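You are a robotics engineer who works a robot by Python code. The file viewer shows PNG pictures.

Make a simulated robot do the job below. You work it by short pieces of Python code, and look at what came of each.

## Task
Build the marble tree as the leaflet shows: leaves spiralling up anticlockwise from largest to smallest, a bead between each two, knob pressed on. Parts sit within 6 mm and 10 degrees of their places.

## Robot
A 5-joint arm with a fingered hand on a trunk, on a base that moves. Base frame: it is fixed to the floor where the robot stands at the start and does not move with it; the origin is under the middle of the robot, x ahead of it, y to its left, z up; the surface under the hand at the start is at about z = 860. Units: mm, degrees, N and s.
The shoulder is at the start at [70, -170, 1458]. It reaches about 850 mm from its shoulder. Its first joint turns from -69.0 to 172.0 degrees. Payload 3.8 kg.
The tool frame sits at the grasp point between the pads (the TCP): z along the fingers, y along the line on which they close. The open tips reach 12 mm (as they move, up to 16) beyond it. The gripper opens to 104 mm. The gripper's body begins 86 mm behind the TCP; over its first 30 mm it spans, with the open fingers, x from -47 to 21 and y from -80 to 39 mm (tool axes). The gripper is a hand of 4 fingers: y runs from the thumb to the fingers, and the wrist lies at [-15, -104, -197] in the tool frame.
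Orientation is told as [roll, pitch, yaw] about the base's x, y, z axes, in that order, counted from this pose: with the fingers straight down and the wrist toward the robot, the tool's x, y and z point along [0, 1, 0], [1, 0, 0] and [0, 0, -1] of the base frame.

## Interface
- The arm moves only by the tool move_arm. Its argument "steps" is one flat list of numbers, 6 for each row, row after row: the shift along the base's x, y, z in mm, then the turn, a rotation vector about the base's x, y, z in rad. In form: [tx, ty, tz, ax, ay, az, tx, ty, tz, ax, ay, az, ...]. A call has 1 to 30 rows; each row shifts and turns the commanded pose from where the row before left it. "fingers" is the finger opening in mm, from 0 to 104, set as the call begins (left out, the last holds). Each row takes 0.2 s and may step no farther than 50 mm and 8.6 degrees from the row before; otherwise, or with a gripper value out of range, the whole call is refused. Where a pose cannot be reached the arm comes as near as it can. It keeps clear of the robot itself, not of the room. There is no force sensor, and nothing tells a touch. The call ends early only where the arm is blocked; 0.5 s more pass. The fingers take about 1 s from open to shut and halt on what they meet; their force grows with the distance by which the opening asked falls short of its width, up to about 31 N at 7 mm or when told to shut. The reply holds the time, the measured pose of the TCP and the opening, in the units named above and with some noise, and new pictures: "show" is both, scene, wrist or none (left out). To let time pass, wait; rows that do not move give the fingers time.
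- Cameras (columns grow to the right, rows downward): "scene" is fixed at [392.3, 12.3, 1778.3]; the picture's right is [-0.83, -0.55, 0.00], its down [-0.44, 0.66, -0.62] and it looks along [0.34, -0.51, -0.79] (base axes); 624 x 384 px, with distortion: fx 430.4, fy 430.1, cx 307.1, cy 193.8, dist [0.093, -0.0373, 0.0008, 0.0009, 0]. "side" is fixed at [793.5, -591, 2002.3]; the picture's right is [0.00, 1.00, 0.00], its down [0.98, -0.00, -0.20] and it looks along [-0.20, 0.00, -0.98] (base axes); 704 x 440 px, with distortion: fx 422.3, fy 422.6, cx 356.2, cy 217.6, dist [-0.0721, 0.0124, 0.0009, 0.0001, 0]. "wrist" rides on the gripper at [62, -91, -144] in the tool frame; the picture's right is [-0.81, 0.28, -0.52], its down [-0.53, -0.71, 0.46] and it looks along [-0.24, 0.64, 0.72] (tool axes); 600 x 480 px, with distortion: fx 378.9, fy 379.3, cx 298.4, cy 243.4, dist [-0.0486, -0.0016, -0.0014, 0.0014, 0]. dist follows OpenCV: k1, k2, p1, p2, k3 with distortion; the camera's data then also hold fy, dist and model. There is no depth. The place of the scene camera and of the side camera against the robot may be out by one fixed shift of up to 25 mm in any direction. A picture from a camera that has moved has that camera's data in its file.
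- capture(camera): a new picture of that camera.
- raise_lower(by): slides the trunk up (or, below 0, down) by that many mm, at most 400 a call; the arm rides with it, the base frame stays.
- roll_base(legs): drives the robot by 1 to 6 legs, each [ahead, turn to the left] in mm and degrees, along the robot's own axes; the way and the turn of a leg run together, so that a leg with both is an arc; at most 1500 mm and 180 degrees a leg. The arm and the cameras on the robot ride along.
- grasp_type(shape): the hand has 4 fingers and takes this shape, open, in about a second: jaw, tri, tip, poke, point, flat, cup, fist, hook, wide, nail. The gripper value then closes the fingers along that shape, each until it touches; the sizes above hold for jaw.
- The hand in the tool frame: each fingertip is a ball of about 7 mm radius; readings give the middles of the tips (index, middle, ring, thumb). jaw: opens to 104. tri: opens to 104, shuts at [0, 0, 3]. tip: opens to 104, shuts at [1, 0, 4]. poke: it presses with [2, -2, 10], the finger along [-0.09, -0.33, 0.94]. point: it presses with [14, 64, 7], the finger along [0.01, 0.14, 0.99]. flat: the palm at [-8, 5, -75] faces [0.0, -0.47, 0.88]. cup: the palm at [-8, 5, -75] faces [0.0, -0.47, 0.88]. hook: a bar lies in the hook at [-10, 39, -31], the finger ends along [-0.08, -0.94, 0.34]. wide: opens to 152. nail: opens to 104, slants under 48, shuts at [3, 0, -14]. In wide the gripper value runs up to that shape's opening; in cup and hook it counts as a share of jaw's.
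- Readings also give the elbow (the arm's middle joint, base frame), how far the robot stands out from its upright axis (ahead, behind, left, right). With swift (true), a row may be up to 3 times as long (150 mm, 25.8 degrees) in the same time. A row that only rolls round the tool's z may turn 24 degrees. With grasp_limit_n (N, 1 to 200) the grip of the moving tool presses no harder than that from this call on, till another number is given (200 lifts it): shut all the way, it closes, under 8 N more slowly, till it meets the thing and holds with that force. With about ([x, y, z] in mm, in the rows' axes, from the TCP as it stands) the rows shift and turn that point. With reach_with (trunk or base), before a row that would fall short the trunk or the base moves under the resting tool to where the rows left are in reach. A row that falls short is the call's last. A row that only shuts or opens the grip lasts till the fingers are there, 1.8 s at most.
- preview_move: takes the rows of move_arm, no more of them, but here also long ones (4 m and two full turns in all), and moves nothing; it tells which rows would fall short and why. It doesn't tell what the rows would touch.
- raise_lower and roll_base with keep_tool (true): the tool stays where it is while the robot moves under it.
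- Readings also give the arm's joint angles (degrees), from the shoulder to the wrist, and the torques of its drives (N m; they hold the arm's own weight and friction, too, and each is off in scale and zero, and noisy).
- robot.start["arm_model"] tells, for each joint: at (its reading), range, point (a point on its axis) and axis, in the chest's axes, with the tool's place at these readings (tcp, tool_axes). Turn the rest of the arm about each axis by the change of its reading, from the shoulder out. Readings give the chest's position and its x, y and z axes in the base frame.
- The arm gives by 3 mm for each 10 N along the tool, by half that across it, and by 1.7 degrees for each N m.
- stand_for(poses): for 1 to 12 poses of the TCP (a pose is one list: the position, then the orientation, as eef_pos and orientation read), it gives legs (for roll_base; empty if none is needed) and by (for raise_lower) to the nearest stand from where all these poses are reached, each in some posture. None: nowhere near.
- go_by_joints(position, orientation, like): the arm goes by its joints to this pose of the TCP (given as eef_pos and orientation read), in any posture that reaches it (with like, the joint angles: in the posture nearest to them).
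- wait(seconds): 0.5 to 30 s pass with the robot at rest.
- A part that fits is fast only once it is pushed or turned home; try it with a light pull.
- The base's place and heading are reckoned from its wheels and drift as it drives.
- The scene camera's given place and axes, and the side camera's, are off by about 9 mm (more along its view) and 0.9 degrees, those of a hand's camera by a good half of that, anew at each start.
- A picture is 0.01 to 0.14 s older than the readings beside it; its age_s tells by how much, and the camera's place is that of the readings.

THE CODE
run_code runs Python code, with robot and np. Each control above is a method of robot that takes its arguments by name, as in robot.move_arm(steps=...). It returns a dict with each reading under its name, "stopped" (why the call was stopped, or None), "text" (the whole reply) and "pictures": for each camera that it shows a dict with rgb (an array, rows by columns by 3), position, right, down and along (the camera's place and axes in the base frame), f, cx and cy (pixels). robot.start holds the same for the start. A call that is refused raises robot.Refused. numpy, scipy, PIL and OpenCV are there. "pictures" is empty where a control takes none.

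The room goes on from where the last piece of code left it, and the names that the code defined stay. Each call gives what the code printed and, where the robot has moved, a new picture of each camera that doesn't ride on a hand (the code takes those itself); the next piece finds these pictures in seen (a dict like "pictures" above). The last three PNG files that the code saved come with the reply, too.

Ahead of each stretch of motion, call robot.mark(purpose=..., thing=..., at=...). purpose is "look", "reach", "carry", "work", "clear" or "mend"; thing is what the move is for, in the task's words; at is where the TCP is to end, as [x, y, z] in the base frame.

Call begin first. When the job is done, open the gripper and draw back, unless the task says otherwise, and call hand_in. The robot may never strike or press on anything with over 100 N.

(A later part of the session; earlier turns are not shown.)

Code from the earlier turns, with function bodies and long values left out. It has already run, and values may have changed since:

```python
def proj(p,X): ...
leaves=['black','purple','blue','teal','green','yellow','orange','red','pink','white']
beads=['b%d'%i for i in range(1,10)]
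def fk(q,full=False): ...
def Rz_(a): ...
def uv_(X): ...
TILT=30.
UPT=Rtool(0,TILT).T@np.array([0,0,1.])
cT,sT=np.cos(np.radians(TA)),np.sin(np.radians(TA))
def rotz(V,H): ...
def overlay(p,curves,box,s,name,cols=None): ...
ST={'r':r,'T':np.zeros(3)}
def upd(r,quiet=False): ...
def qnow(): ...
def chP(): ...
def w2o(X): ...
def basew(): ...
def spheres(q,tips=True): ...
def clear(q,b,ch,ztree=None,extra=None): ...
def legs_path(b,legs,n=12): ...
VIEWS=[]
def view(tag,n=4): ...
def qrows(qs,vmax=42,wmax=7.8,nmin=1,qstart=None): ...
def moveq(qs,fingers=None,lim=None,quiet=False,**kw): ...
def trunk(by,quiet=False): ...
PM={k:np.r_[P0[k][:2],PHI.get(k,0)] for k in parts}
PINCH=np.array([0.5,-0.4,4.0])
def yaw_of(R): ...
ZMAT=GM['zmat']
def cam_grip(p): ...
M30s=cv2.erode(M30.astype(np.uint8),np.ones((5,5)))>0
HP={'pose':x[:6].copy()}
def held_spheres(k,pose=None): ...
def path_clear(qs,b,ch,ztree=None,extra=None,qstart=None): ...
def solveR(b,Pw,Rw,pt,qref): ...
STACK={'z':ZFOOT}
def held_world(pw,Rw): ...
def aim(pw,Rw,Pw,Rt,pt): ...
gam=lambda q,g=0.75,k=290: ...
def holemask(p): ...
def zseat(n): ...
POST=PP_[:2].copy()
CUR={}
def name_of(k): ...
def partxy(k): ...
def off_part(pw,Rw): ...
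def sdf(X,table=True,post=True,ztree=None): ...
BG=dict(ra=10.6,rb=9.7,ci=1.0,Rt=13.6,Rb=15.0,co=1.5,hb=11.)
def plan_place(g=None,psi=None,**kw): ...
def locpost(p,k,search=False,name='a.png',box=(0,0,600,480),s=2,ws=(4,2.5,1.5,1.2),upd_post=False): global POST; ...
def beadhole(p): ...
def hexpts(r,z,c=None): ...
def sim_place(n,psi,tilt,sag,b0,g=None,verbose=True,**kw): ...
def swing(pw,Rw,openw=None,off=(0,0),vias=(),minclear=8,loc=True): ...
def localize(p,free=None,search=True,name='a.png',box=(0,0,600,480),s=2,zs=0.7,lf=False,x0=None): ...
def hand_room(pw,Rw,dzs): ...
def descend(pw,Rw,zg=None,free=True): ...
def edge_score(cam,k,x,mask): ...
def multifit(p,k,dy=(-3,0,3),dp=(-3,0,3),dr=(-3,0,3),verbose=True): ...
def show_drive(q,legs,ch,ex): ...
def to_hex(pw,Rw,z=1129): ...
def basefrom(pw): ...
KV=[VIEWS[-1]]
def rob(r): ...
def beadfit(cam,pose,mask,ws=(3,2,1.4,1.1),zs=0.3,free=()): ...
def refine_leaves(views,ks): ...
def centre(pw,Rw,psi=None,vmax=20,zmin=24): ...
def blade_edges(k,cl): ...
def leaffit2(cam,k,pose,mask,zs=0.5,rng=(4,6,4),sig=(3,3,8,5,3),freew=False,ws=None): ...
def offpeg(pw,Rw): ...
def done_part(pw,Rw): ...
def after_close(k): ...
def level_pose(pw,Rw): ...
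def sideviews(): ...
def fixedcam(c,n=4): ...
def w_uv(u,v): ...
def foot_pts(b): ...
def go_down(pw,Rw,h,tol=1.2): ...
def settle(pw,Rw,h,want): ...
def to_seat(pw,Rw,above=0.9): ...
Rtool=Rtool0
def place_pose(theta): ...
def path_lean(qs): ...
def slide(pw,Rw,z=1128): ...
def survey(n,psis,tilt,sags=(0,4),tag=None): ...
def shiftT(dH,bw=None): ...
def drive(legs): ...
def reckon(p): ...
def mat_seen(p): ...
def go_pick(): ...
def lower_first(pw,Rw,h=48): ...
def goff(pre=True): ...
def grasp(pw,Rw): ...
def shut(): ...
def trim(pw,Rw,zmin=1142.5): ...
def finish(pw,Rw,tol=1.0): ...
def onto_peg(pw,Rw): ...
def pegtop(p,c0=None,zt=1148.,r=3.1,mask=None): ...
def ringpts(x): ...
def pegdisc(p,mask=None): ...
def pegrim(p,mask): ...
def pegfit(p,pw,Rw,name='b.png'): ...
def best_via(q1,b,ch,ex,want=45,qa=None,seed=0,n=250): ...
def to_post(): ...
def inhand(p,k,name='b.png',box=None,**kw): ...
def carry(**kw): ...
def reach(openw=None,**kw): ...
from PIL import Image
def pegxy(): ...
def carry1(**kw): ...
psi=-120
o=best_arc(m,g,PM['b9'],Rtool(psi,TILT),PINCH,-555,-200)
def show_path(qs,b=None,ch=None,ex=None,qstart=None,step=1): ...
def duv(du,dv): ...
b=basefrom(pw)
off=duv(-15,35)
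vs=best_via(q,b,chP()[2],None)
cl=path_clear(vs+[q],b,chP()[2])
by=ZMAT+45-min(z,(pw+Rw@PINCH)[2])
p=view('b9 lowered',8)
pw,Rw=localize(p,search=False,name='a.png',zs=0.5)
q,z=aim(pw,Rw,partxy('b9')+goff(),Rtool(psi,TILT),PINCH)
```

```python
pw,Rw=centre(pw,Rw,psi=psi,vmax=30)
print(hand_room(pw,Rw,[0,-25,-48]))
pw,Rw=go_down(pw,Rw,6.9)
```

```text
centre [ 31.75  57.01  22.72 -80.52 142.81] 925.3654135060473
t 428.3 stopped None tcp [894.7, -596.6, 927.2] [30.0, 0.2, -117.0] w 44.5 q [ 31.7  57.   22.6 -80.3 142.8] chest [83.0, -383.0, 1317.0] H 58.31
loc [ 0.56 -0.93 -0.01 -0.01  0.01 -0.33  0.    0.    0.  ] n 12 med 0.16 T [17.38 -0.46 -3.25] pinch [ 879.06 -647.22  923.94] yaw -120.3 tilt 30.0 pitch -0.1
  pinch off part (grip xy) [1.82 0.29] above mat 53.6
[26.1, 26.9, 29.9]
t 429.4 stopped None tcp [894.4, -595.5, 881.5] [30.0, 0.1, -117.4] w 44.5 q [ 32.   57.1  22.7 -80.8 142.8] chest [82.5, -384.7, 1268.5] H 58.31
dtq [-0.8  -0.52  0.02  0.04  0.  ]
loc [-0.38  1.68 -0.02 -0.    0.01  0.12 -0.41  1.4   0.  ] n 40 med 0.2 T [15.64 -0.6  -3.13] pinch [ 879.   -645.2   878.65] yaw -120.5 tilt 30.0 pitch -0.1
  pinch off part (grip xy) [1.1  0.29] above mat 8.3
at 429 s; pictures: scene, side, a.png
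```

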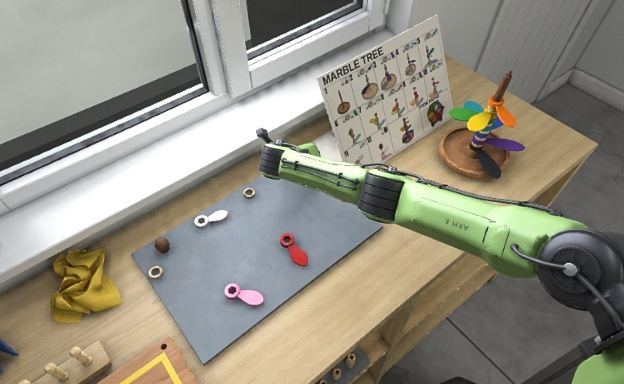

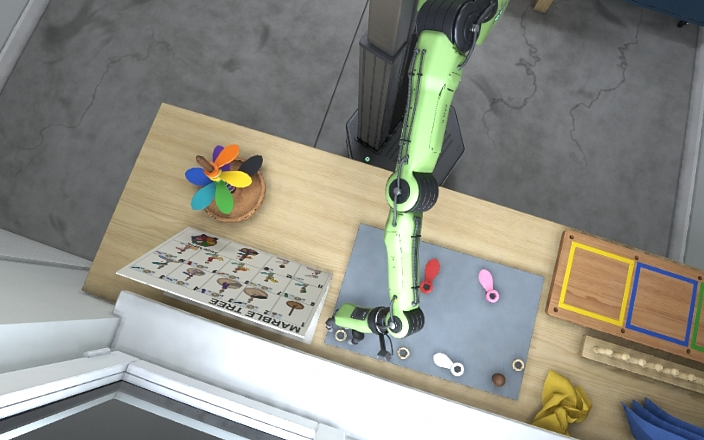

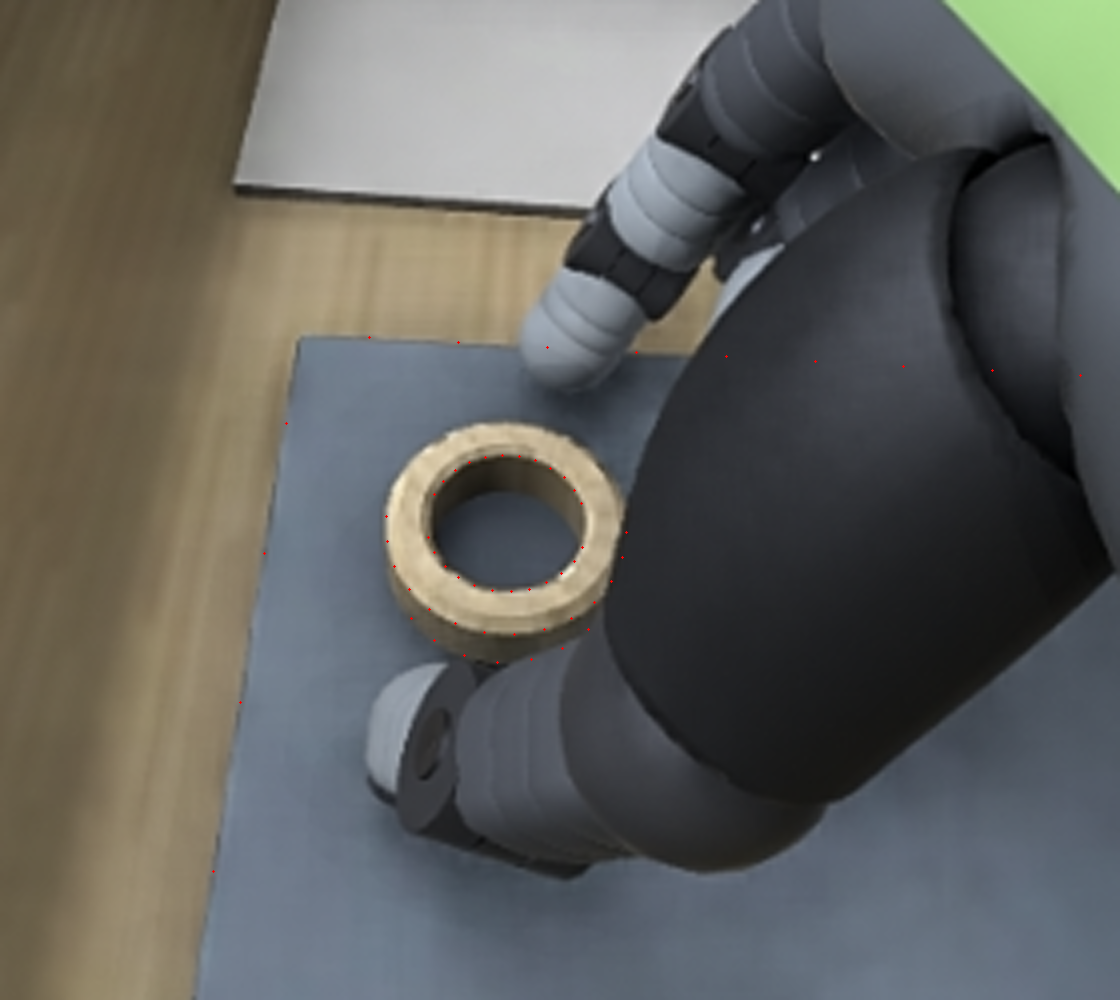

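```python
p=view('b9 low',16)
for v in VIEWS:
    if v['tag'] in ('b2 low','b4 low','b4 settled','b3 low','b3 settled','b5 low','b5 settled','b6 low','b6 settled','b9 low'):
        cg=cam_grip(v); x,mm,X=beadfit(cg,np.array([-1.5,0,-2,0,0,0.]),M30s,zs=10); print(v['tag'],x.round(2),round(mm,2),'tcp z',v['r']['eef_pos'][2],v['r']['fingertips'][0],v['r']['fingertips'][3],v['r']['joint torques'])
```

```text
b5 low [-1.24  0.06 -1.09 -0.    0.55 -0.05] 0.14 tcp z 882.4 [0.2, 29.2, 4.5] [-0.1, -30.1, 2.5] [8.79, 10.34, 0.98, -1.48, 0.21, -0.14, 0.14]
b6 low [-1.55 -0.28 -2.64 -0.    0.47 -0.81] 0.16 tcp z 882.2 [-0.1, 29.2, 4.1] [-0.1, -29.9, 2.8] [4.82, 11.69, 0.96, -0.78, 0.22, 0.21, 0.16]
b4 low [ 0.56  2.02 -5.56  0.    1.27  1.5 ] 0.15 tcp z 882.6 [-0.1, 28.6, 4.1] [-0.1, -30.3, 3.5] [3.5, 12.2, 1.01, -1.33, 0.22, 0.26, 0.12]
b4 settled [-1.62  0.92 -1.46  0.    1.82 -0.09] 0.18 tcp z 882.3 [-0.1, 28.6, 4.1] [-0.1, -30.3, 3.5] [2.54, 11.62, 1.1, -0.48, 0.24, 0.42, 0.13]
b3 low [-0.78  0.19 -2.1   0.    0.78 -0.27] 0.19 tcp z 881.7 [0.2, 29.4, 3.9] [0.4, -29.8, 3.2] [1.3, 12.94, 1.07, -1.61, 0.24, 0.25, 0.16]
b2 low [-2.03  0.63 -1.15  0.    0.51 -0.84] 0.11 tcp z 880.8 [-0.2, 29.2, 4.2] [0.4, -31.2, 3.2] [6.92, 10.6, 1.08, -0.98, 0.21, -0.07, 0.13]
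b9 low [-0.62 -0.21 -2.99 -0.    0.15 -1.21] 0.15 tcp z 881.5 [0.0, 29.5, 4.5] [-1.1, -29.4, 2.4] [7.15, 14.08, 0.99, 3.99, 0.22, 0.13, 0.24]
b9 low [-0.73 -0.25 -2.79 -0.    0.17 -1.22] 0.13 tcp z 881.5 [0.0, 29.5, 4.5] [-1.1, -29.4, 2.4] [7.15, 14.08, 0.99, 3.99, 0.22, 0.13, 0.24]
at 429 s; pictures: none, as the robot has not moved
```

```python
pw,Rw=settle(pw,Rw,6.8,(1.2,0.1))
cg=cam_grip(VIEWS[-1]); x,mm,X=beadfit(cg,np.array([-1.5,0,-2,0,0,0.]),M30s,zs=10); print(x,mm,ST['r']['fingertips'],ST['r']['joint torques'])
if x[2]>-1.9 and abs(x[1])<1.2 and -3<x[0]<0.3: shut()
```

```text
settle [-0.2  -0.   -1.49]
t 429.9 stopped None tcp [893.6, -596.9, 880.8] [30.2, 0.1, -117.4] w 44.5 q [ 31.8  57.   22.7 -80.7 143. ] chest [82.6, -383.5, 1269.4] H 58.31
loc [ 0.62  1.09  0.01  0.02 -0.04 -0.18  0.03  0.2   0.  ] n 40 med 0.15 T [18.3   3.21 -3.31] pinch [ 878.26 -644.9   877.44] yaw -120.6 tilt 30.2 pitch -0.1
  pinch off part (grip xy) [ 1.41 -0.43] above mat 7.1
[-0.22  0.81 -3.01  0.   -0.05 -1.41] 0.1644737626708251 [[0.0, 29.5, 4.5], [-7.5, -3.9, -46.9], [-25.1, -7.0, -55.2], [-1.1, -29.4, 2.4]] [6.48, 12.44, 1.13, 3.42, 0.23, -0.11, 0.14]
at 430 s; pictures: scene, side
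```

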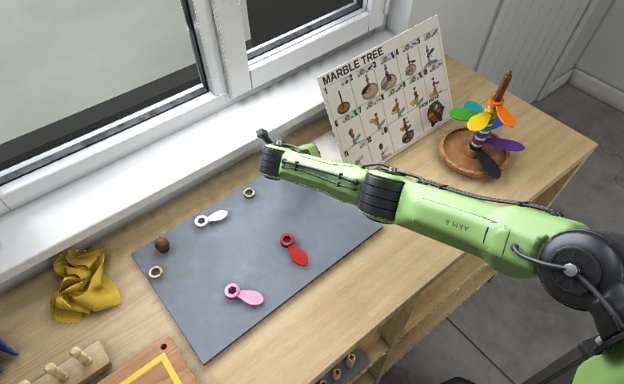

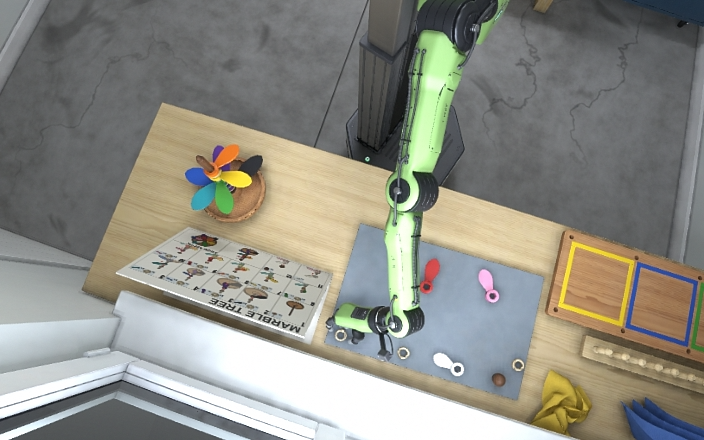

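```python
import cv2
from scipy.optimize import least_squares
from scipy.ndimage import map_coordinates, gaussian_filter
pa=[v for v in VIEWS if v['tag']=='b9 low'][-1]; pb=view('b9 settled',16)
def planeshift(pa,pb,z0=-7.5,box=(150,200,330,460)):
    cg=cam_grip(pa); A=gaussian_filter(pa['rgb'].mean(2),1.0); B=gaussian_filter(pb['rgb'].mean(2),1.0)
    gx,gy=np.meshgrid(np.arange(-70,110,0.6),np.arange(-25,110,0.6)); X=np.c_[gx.ravel(),gy.ravel(),np.full(gx.size,z0)]
    uv=proj(cg,X); ok=(uv[:,0]>5)&(uv[:,0]<595)&(uv[:,1]>5)&(uv[:,1]<475); X,uv=X[ok],uv[ok]
    return X,uv,A,B,cg
cg=cam_grip(pb)
for v in (pa,pb):
    for zs in (10,):
        x,mm,X=beadfit(cg,np.array([-1.5,0,-2,0,0,0.]),M30s,zs=zs) if v is pb else beadfit(cam_grip(pa),np.array([-1.5,0,-2,0,0,0.]),M30s,zs=zs); print(x,mm)
overlay(gam(pb,.8,265),[proj(cg,X)],(250,260,345,360),9,'a.png')
d=(pb['rgb']-pa['rgb']).mean(2)*3+128; Image.fromarray(np.clip(d,0,255).astype(np.uint8)).resize((1200,960)).save('b.png')
```

```text
[-0.73 -0.25 -2.79 -0.    0.17 -1.22] 0.1285430721621603
[-0.22  0.81 -3.02 -0.   -0.02 -1.41] 0.14795459603928782
at 430 s; pictures: a.png, b.png
```

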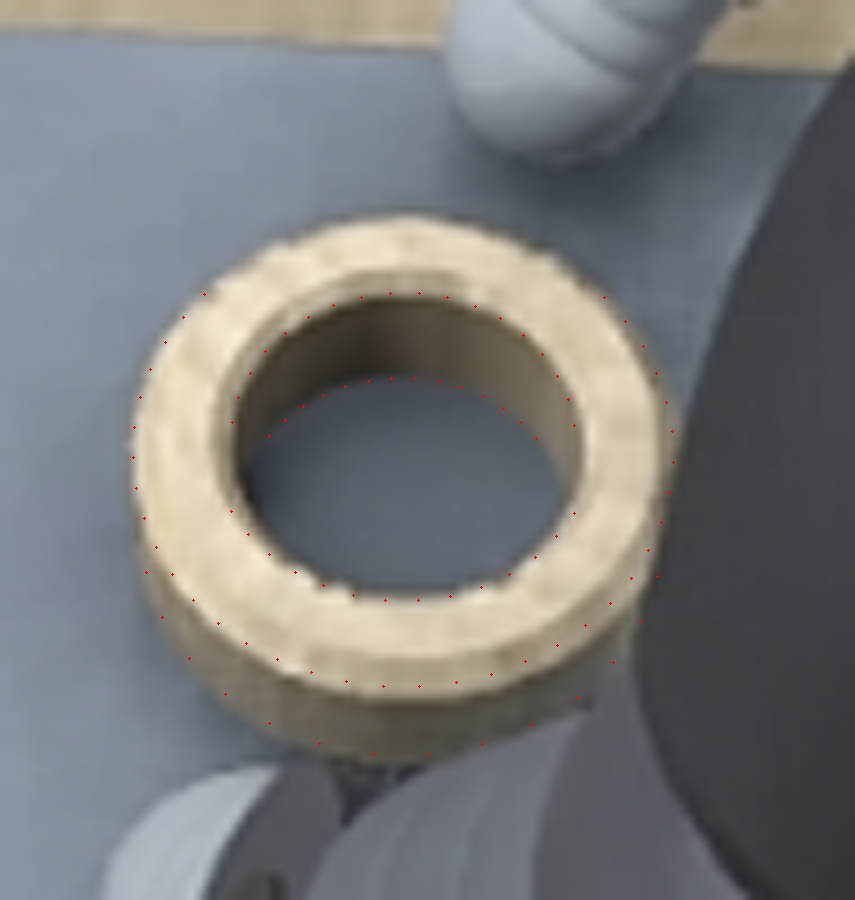

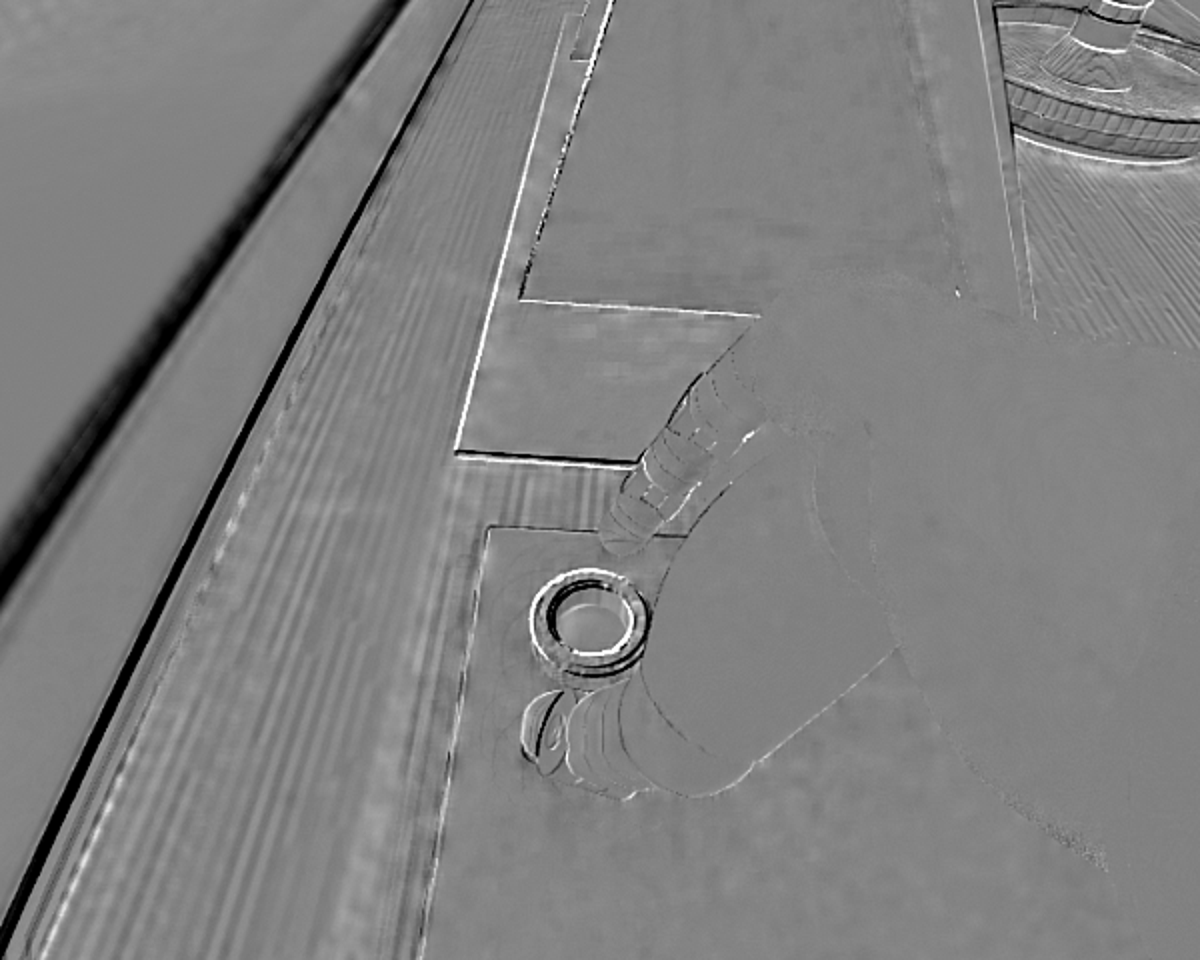

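```python
shut()
```

```text
t 430.6 stopped None tcp [893.1, -597.3, 880.8] [30.0, 0.0, -117.4] w 36.4 q [ 31.7  57.   22.8 -80.9 143. ] chest [82.5, -383.5, 1269.3] H 58.3
tips [0.0, 24.7, 4.2] [0.4, -24.6, 2.6] tq [7.07, 12.52, 1.06, 3.68, 0.23, 0.1, 0.13]
t 431.5 stopped None tcp [893.3, -597.0, 880.8] [30.1, 0.0, -117.4] w 28.6 q [ 31.8  57.   22.7 -80.8 143. ] chest [82.6, -383.3, 1269.3] H 58.31
tips [-0.3, 18.7, 4.6] [1.2, -20.8, 3.7] tq [7.44, 12.54, 1.03, 3.44, 0.23, 0.21, 0.08]
loc [-0.12 -0.39  0.02 -0.01  0.01  0.21  0.    0.    0.  ] n 9 med 0.11 T [15.76 -0.4  -3.09] pinch [ 877.81 -645.35  877.39] yaw -120.5 tilt 30.1 pitch 0.0
expected [-2.    0.59 -1.54 -0.    0.01 -0.08]
in hand [-0.69  0.51 -1.61 -0.   -0.6  -1.68] med 0.14
arc -101 -59.0 (resid -2) cost 2.5 q [-44. 110.  90.  -2. 156.] z -295 [-312 -278] dq 3.8 gap 53
place yaw -40.0 tilt 30.2 pitch 0.0 chest 1479 swing clear 2 lean 37 drive clear 21
clear at seat 15.0 chest low 1363
at 432 s; pictures: scene, side, b.png
```

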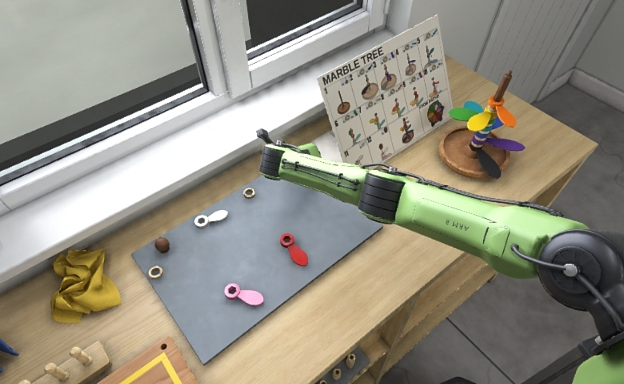

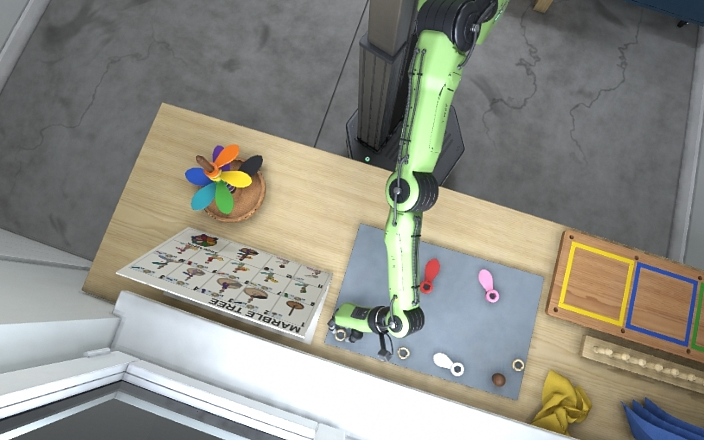

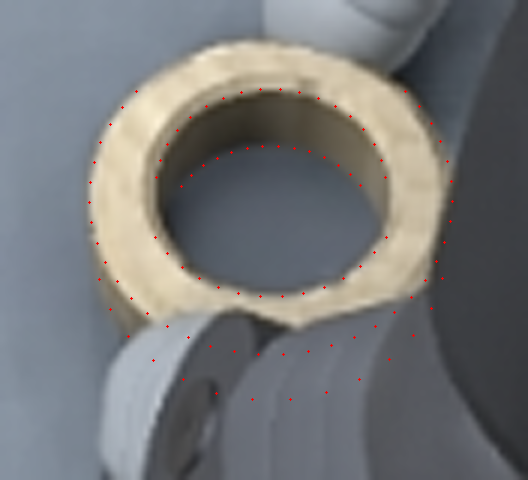

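```python
print(hand_room(pw,Rw,[0,40,60,80,100,120,140,160,180,210]))
o2=CUR['arc2']; ex=held_spheres('b9'); b=basew()
for up in (75,210):
    ch=chP()[2]+up; print('up',up)
    for seed in (0,1):
        vs=best_via(o2[4],b,ch,ex,seed=seed,n=400)
    show_path(vs+[o2[4]],b,ch,ex,step=2)
```

```text
[31.5, 28.4, 26.6, 20.8, 12.9, 7.5, 6.3, 6.7, 11.2, 15.4]
up 75
plain: clear -10 len 887 lean 37 | via [array([-34.,  98., 131., -82., 158.])] clear 45 len 815 lean 34
plain: clear -10 len 887 lean 37 | via [array([ -0.,  57.,  67., -91., 151.])] clear 29 len 535 lean 21
[ 30.  57.  25. -82. 144.] tcp [1027. -357.  960.] min 23 1 lean 1
[ 20.  57.  41. -87. 146.] tcp [1027. -333.  973.] min 36 29 lean 7
[  8.  57.  58. -90. 150.] tcp [1010. -300.  973.] min 53 29 lean 12
[ -8.  58.  73. -88. 152.] tcp [ 981. -302.  952.] min 44 29 lean 16
[-18.  64.  79. -79. 154.] tcp [ 994. -282.  973.] min 62 17 lean 19
[-25.  71.  83. -68. 155.] tcp [1004. -238. 1000.] min 54 17 lean 21
[-30.  78.  86. -56. 155.] tcp [ 999. -183. 1022.] min 65 17 lean 21
[-34.  85.  87. -45. 155.] tcp [ 979. -126. 1038.] min 88 17 lean 19
[-37.  92.  89. -33. 156.] tcp [ 945.  -74. 1047.] min 120 17 lean 15
[-40.  99.  89. -21. 156.] tcp [ 899.  -31. 1051.] min 143 29 lean 10
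[-43. 106.  90.  -8. 156.] tcp [ 846.   -0. 1053.] min 145 29 lean 4
[-44. 110.  90.  -2. 156.] tcp [ 815.   11. 1054.] min 146 29 lean 0
least 23
up 210
plain: clear 7 len 887 lean 37 | via [array([ -6.,  55.,  62., -63., 144.])] clear 21 len 517 lean 12
plain: clear 7 len 887 lean 37 | via [array([ -9.,  54.,  64., -58., 141.])] clear 24 len 535 lean 10
[ 30.  57.  25. -80. 143.] tcp [1028. -356. 1089.] min 18 0 lean 1
[ 20.  55.  36. -76. 142.] tcp [1036. -331. 1072.] min 32 1 lean 5
[  8.  54.  48. -71. 141.] tcp [1030. -301. 1050.] min 60 1 lean 8
[ -3.  54.  59. -63. 141.] tcp [1007. -272. 1025.] min 64 17 lean 8
[-13.  54.  68. -54. 141.] tcp [ 972. -248. 1001.] min 80 17 lean 7
[-22.  60.  75. -44. 142.] tcp [ 959. -218. 1024.] min 96 17 lean 8
[-29.  69.  81. -35. 145.] tcp [ 950. -174. 1066.] min 124 17 lean 10
[-35.  80.  85. -25. 148.] tcp [ 929. -120. 1110.] min 169 17 lean 10
[-39.  91.  87. -16. 151.] tcp [ 894.  -65. 1146.] min 221 17 lean 7
[-43. 103.  89.  -7. 154.] tcp [ 845.  -14. 1176.] min 268 29 lean 3
[-44. 110.  90.  -2. 156.] tcp [ 815.   11. 1189.] min 280 17 lean 0
least 18
at 432 s; pictures: none, as the robot has not moved
```

```python
k='b9'; robot.mark(purpose="carry",thing=name_of(k),at=[float(v) for v in np.r_[w2o(POST),zseat(CUR['n'])+11]])
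before=HP['pose'].copy(); trunk(68); p=view('b9 lifted',8); inhand(p,k,name=None); d=HP['pose']-before; print(d,ST['r']['fingertips'])
assert np.abs(d[:3]).max()<2 and np.abs(d[3:]).max()<5
plan_place(CUR['g2']); o2=CUR['arc2']; vs=[np.array([0.,57,67,-91,151])]
cl=path_clear(vs+[o2[4]],basew(),chP()[2],STACK['z']+2,ex); print('clear',cl); assert cl>18
moveq(vs+[o2[4]]); trunk(CUR['chest']-chP()[2]); show_drive(o2[4],[o2[1:3]],chP()[2],ex)
assert min(clear(o2[4],b_,chP()[2],STACK['z']+2,ex) for b_ in legs_path(basew(),[o2[1:3]],40))>8
drive([o2[1:3]]); p=view(k+' at post',10); inhand(p,k,name=None,zs=0.05); pw,Rw=locpost(p,k,search=True); print('base',basew(),'planned',o2[3])
```

```text
t 432.9 stopped None tcp [895.7, -596.4, 945.7] [29.9, 0.2, -117.5] w 25.0 q [ 31.8  57.   22.6 -80.7 142.9] chest [84.1, -383.7, 1334.9] H 58.31
in hand [-1.12  0.28 -1.61 -0.   -0.79 -1.49] med 0.18
[-0.43 -0.23 -0.   -0.   -0.19  0.18] [[-0.3, 18.7, 4.6], [-8.1, -3.3, -54.2], [-25.2, -6.4, -62.9], [-0.5, -20.6, 2.7]]
arc -102 -59.0 (resid -1) cost 2.5 q [-45. 110.  90.  -2. 156.] z -296 [-313 -278] dq 3.8 gap 52
place yaw -40.0 tilt 30.0 pitch 0.0 chest 1480 swing clear 3 lean 37 drive clear 21
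clear at seat 15.0 chest low 1364
clear 28.188911039565575
t 437.9 stopped None tcp [778.1, -186.0, 1046.0] [30.0, 0.3, 22.2] w 24.3 q [-44.7 110.6  89.8  -1.6 156.2] chest [84.6, -384.5, 1338.8] H 58.31
t 440.0 stopped None tcp [778.3, -185.8, 1185.4] [30.0, 0.4, 22.2] w 24.3 q [-44.8 110.6  89.7  -1.6 156.3] chest [84.7, -384.6, 1478.1] H 58.31
[(279, 17), (279, 29), (265, 11), (224, 10), (174, 10), (138, 9), (124, 0), (126, 17), (138, 17), (128, 29), (99, 7), (52, 29), (19, 29)] gap [ 43.  48.  55.  66.  79.  95. 114. 116. 117. 121. 127. 136. 147.]
t 443.2 stopped None tcp [521.8, -927.9, 1187.4] [29.9, 0.4, -37.4] w 24.5 q [-44.8 110.6  89.8  -1.7 156.2] chest [0.2, -430.1, 1479.6] H -1.24
in hand [-0.22  1.   -1.61 -0.    0.37 -1.67] med 0.15
locpost [-3.42 -3.78  0.35 -0.09  0.04 -0.32 -0.65 -0.27  0.   -0.08 -0.12] n [9, 16, 0, 60] med 0.31 T [10.77 -0.82 -2.4 ]
  part: off post (grip xy) [0.99 2.87] z mid 1182.7 yaw,pitch,roll [-39.75   0.71  -1.89] | hand yaw -39.7 tilt 29.8 pitch -0.3
base [  -7.08 -430.55   -3.64] planned [  -8.81 -430.42   -3.74]
at 443 s; pictures: scene, side, a.png
```

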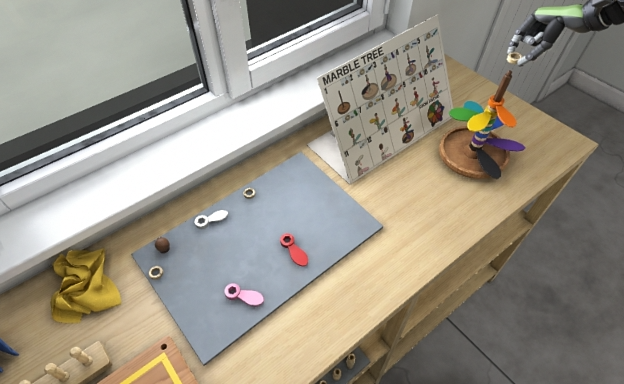

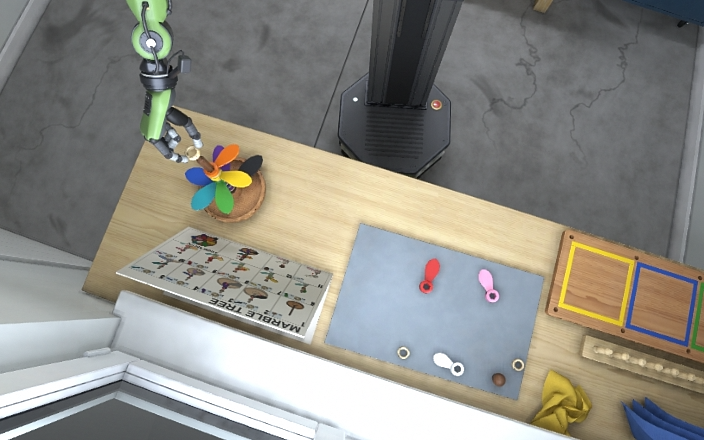

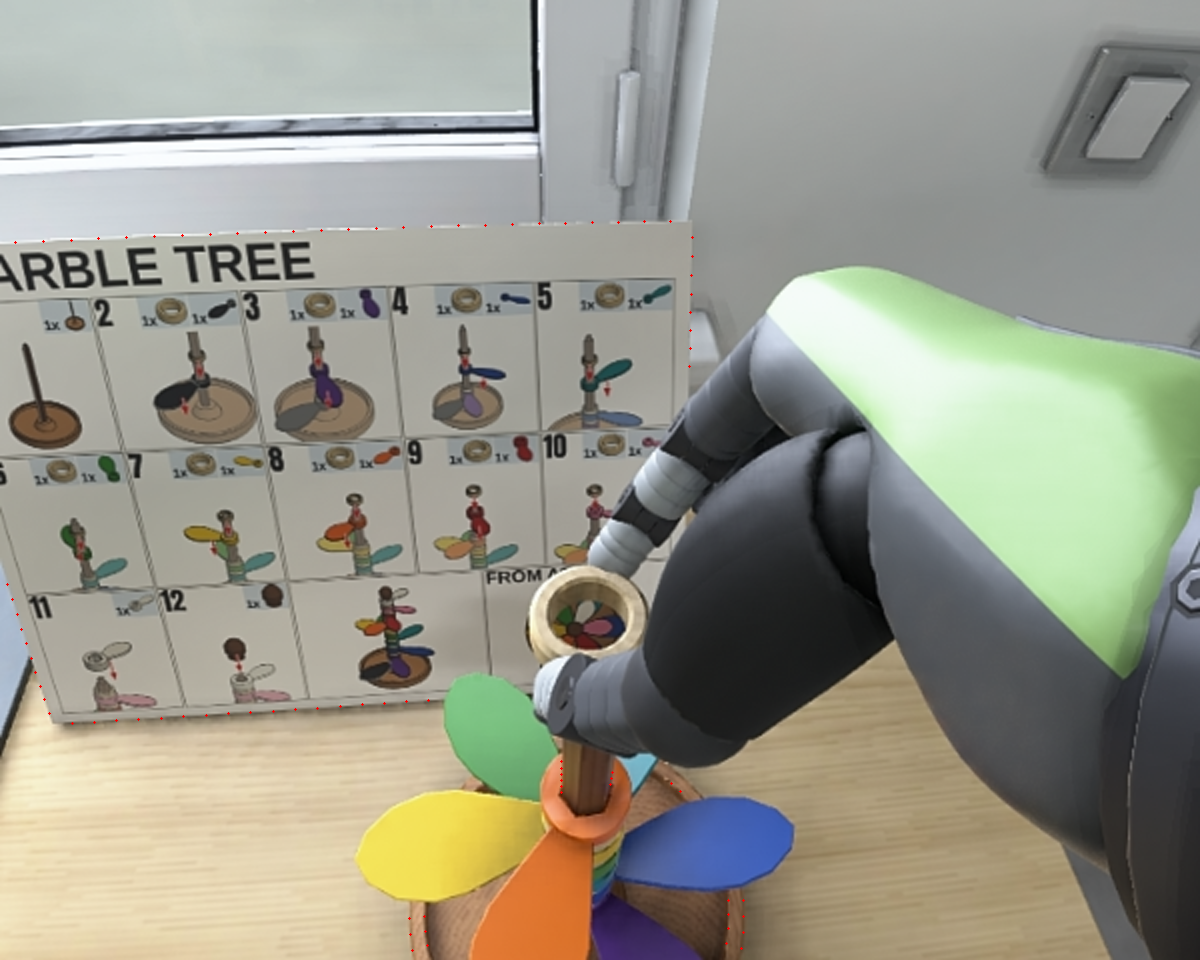

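```python
print(BG)
def pegxy():
    if CUR['k'] in beads: return CUR['peg']+rotz(np.array([0.1,0.1]),CUR['psi2'])
    return CUR['peg']
def to_peg(pw,Rw):
    k=CUR['k']; c,R=held_world(pw,Rw); assert np.linalg.norm(c[:2]-POST)<(1.8 if k in beads else 2.6)
    trunk((1146 if k in beads else 1149)-c[2]); p=view(k+' peg',10); inhand(p,k,name=None); pw,Rw=locpost(p,k,name=None); CUR['peg']=pegfit(p,pw,Rw); return pw,Rw
pw,Rw=onto_peg(pw,Rw); print('off',offpeg(pw,Rw))
```

```text
{'ra': 10.75, 'rb': 9.55, 'ci': 1.0, 'Rt': 13.6, 'Rb': 15.0, 'co': 1.5, 'hb': 11.0}
aim [-44.23 109.36  89.92  -1.74 155.02] 1181.466429301353
t 443.9 stopped None tcp [518.2, -931.7, 1186.5] [30.6, 0.1, -37.2] w 24.5 q [-44.2 109.3  89.8  -1.4 155.2] chest [-2.2, -430.2, 1479.0] H -1.23
in hand [-0.21  0.98 -1.61 -0.    0.31 -1.53] med 0.18
locpost [-0.1   0.93  0.7  -0.08  0.   -0.04 -0.46 -0.32 -0.   -0.05 -0.02] n [7, 15, 0, 61] med 0.32 T [11.79  0.76 -2.44]
  part: off post (grip xy) [-1.09 -1.22] z mid 1181.6 yaw,pitch,roll [-39.71   0.43  -1.08] | hand yaw -39.7 tilt 30.5 pitch -0.1
t 445.0 stopped None tcp [518.9, -929.6, 1151.2] [30.6, 0.0, -37.2] w 24.5 q [-44.2 109.3  89.7  -1.3 155.2] chest [-1.2, -430.2, 1443.5] H -1.23
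in hand [-0.35  0.92 -1.61 -0.    1.68 -1.62] med 0.23
locpost [-1.63 -1.45  0.31  0.   -0.02  0.07 -0.   -0.18  0.    0.13 -0.19] n [0, 20, 0, 56] med 0.18 T [ 9.02 -1.09 -2.38]
  part: off post (grip xy) [-1.48 -1.71] z mid 1146.3 yaw,pitch,roll [-39.62   1.75  -1.1 ] | hand yaw -39.6 tilt 30.5 pitch -0.1
  part off peg: disc [-0.22 -0.6 ] 21 rim [-0.5  -2.69] 21 post [-1.48 -1.71]
off [-1.48 -1.74]
at 445 s; pictures: scene, side, b.png
```

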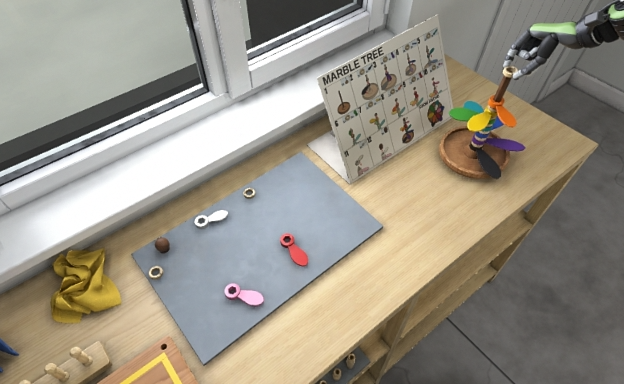

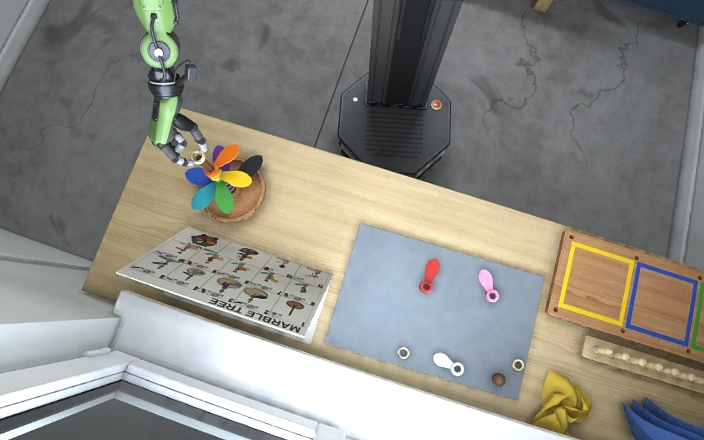

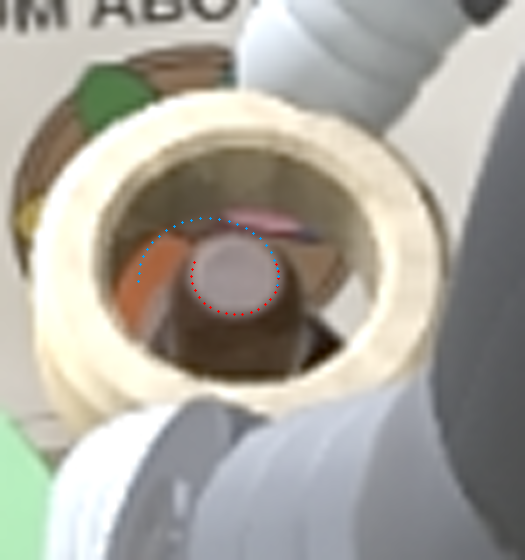

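```python
print(robot.preview_move(steps=[0,0,-4,0,0,0]*5)['text'])
Rt,pt=level_pose(pw,Rw); c,R=held_world(pw,Rw)
for dy in (-12,-8,-4,0,4,8,12):
    q,z=aim(pw,Rw,c[:2],Rz_(dy)@Rt,pt); print(dy,q,z)
```

```text
would fall short: row 2, 4 (row 2: the arm can't take that pose from this posture; short by 6.0 mm and 0.0 degrees; no clear posture reaches the last pose from here; with reach_with the robot looks for a place from which the rows are in reach)
fingertips at the last pose, as now bent (base frame): [[535.0, -941.0, 1127.0], [494.0, -956.0, 1173.0], [482.0, -969.0, 1171.0], [503.0, -917.0, 1128.0]]
-12 [-49.06 112.81  95.29 -16.7  167.13] 1125.5280115541539
-8 [-47.13 111.21  93.73 -11.92 162.5 ] 1131.9811318967359
-4 [-45.59 110.11  91.92  -6.98 158.48] 1138.3518901861273
0 [-44.35 109.45  89.94  -1.9  154.99] 1145.2220495339784
4 [-43.31 109.17  87.8    3.31 151.95] 1153.0573591343345
8 [-42.42 109.25  85.53   8.64 149.31] 1162.222742524164
12 [-41.61 109.63  83.15  14.1  147.01] 1173.0404816395494
at 445 s; pictures: scene, side
```

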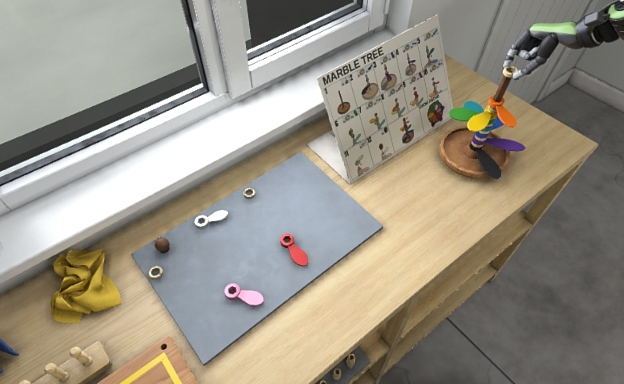

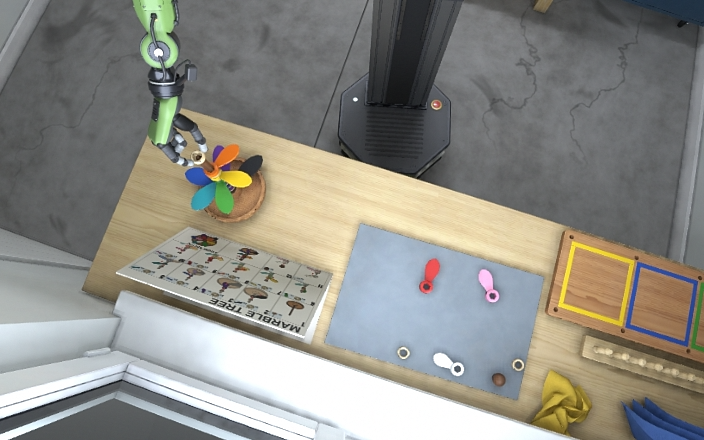

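```python
def discfit(p,pw,Rw,name='b.png'):
    m=holemask(p) if HP['k'] in leaves else beadhole(p); c1,n1,u1=pegdisc(p,m); h,R=held_world(pw,Rw); print('  off disc',rotz(h[:2]-c1,-yaw_of(Rw)),n1)
    if name: overlay(gam(p,.65),[u1],(260,270,335,350),7,name)
    assert n1>=10; CUR['peg']=c1; return c1
discfit(VIEWS[-1],pw,Rw,None); e=offpeg(pw,Rw); print(e)
d=rotz(rotz(-0.85*e,yaw_of(Rw)),-ST['T'][2])
upd(robot.move_arm(steps=[float(d[0]),float(d[1]),0,0,0,0]+[0]*6,fingers=0,grasp_limit_n=8)); print(ST['r']['fingertips'])
p=view('b9 trimmed',12); inhand(p,'b9',name='a.png'); pw,Rw=locpost(p,'b9',name=None); discfit(p,pw,Rw); print(offpeg(pw,Rw))
```

```text
off disc [-0.22 -0.6 ] 21
[-0.32 -0.7 ]
t 445.5 stopped None tcp [519.0, -929.8, 1150.8] [30.6, 0.1, -37.2] w 24.7 q [-44.2 109.3  89.8  -1.3 155.2] chest [-0.9, -430.5, 1443.5] H -1.23
[[-0.3, 18.7, 4.6], [-8.1, -3.3, -54.2], [-24.6, -6.1, -61.0], [1.0, -21.0, 3.7]]
in hand [-0.33  0.93 -1.61 -0.    1.46 -1.43] med 0.21
locpost [-0.03 -0.47  0.4   0.01 -0.02 -0.04  0.02 -0.18 -0.    0.13 -0.18] n [0, 20, 0, 56] med 0.24 T [ 9.58 -1.07 -2.41]
  part: off post (grip xy) [-1.2  -1.94] z mid 1146.0 yaw,pitch,roll [-39.63   1.59  -0.88] | hand yaw -39.6 tilt 30.5 pitch -0.1
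  off disc [-0.16 -0.81] 21
[-0.26 -0.91]
at 446 s; pictures: scene, side, a.png, b.png
```

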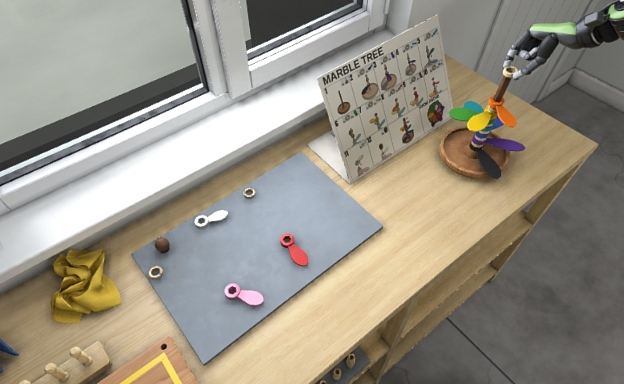

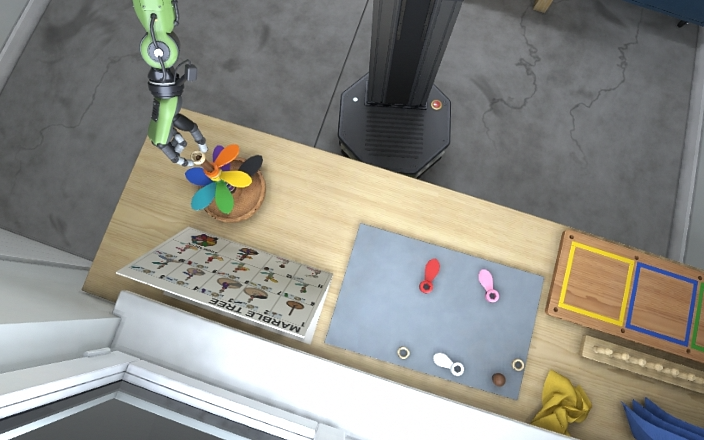

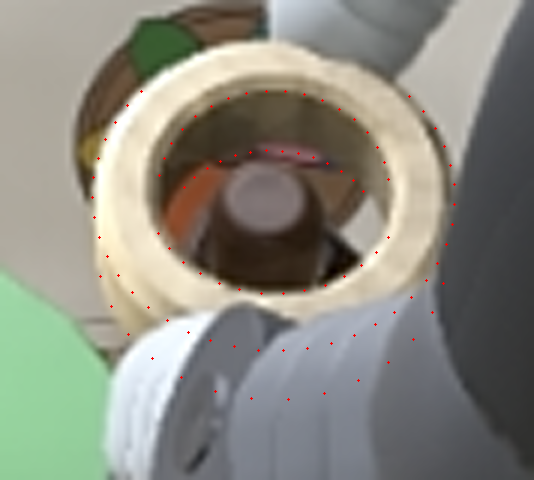

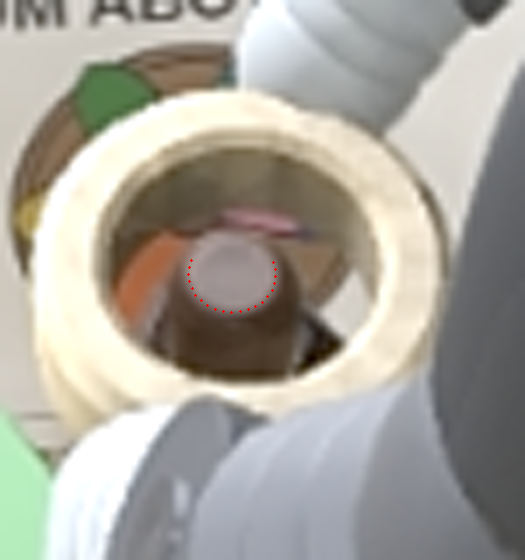

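```python
Rt,pt=level_pose(pw,Rw); c,R=held_world(pw,Rw); tg=pegxy()
for dy in (0,0.5,1,1.5):
    q,z=aim(pw,Rw,tg,Rz_(dy)@Rw,pt); print(dy,q-qnow(),z)
q,z=aim(pw,Rw,tg,Rz_(0.5)@Rw,pt); assert 1144<z<1150
moveq([q],vmax=15,nmin=1)
p=view('b9 trimmed',12); inhand(p,'b9',name=None); pw,Rw=locpost(p,'b9',name=None); discfit(p,pw,Rw); print(offpeg(pw,Rw))
```

```text
0 [-0.01  0.19  0.04 -0.07  0.17] 1146.5283424539994
0.5 [ 0.13  0.14 -0.22  0.58 -0.23] 1147.4655164261667
1 [ 0.26  0.1  -0.48  1.23 -0.62] 1148.4190005848127
1.5 [ 0.39  0.06 -0.75  1.88 -1.  ] 1149.3894108440525
t 446.2 stopped None tcp [519.5, -930.9, 1153.5] [30.2, -0.2, -37.1] w 24.2 q [-44.1 109.6  89.7  -1.3 155. ] chest [-1.1, -430.6, 1443.5] H -1.23
in hand [-0.    0.89 -1.61 -0.    0.02 -1.56] med 0.19
locpost [ 0.67  1.51  0.27  0.03 -0.03  0.01 -0.15 -0.07 -0.    0.14 -0.05] n [0, 18, 0, 55] med 0.26 T [10.27  0.44 -2.41]
  part: off post (grip xy) [-0.27 -0.41] z mid 1148.1 yaw,pitch,roll [-39.4   -0.15  -1.31] | hand yaw -39.4 tilt 30.2 pitch 0.2
  off disc [0.82 0.22] 21
[0.72 0.12]
at 446 s; pictures: scene, side, b.png
```

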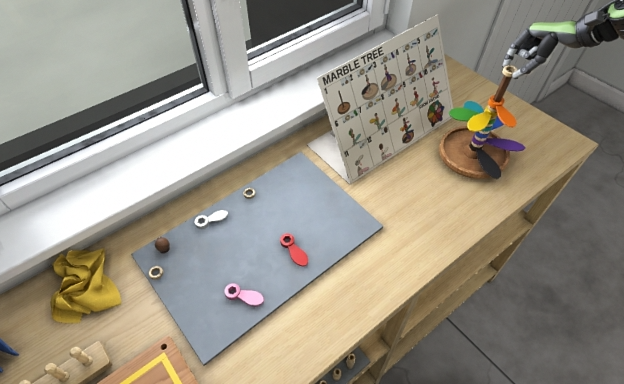

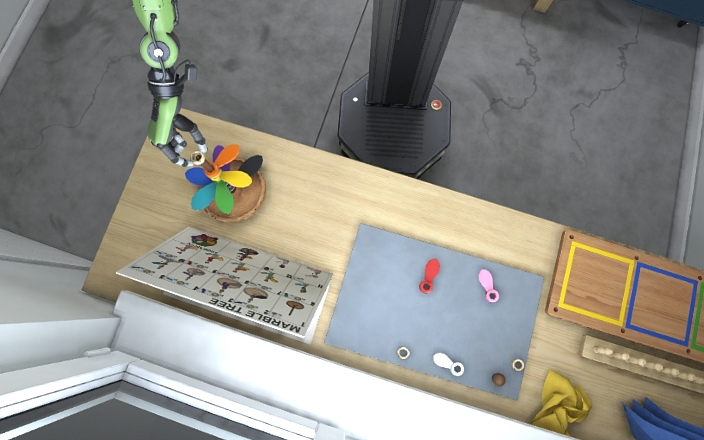

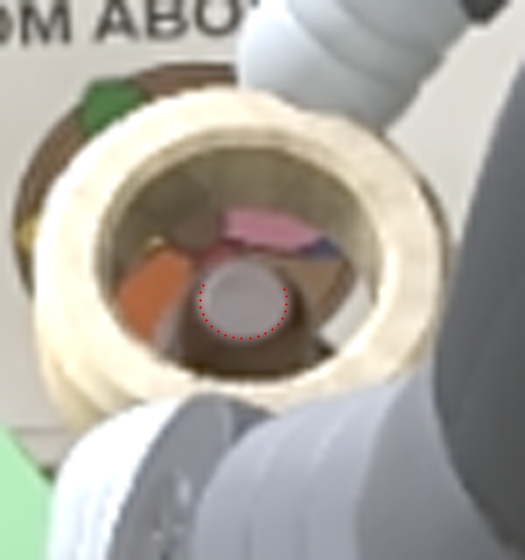

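```python
pw,Rw=slide(pw,Rw,1128)
```

```text
t 447.1 stopped None tcp [518.5, -930.6, 1131.8] [30.2, -0.2, -37.1] w 21.1 q [-44.  109.4  89.8  -1.4 154.8] chest [-0.1, -430.6, 1424.2] H -1.23
in hand [ 0.61  1.63 -1.97 -0.    0.38  1.5 ] med 0.24
  shift in hand [ 0.61  0.73 -0.37 -0.    0.36  3.06]
locpost [-0.45 -0.86  0.48  0.03 -0.04  0.02 -0.18 -0.21 -0.    0.07  0.08] n [0, 20, 0, 52] med 0.28 T [ 9.7  -0.36 -2.39]
  part: off post (grip xy) [-0.03  0.12] z mid 1127.1 yaw,pitch,roll [-39.4    0.16   1.78] | hand yaw -39.4 tilt 30.3 pitch 0.2
  tq [ 9.35  9.84 -1.06  0.03  0.18]
CHECK before sliding on [[ 0.8 -3.3 -2.2]
 [-1.4  4.4 -0.1]]
at 447 s; pictures: scene, side, b.png
```

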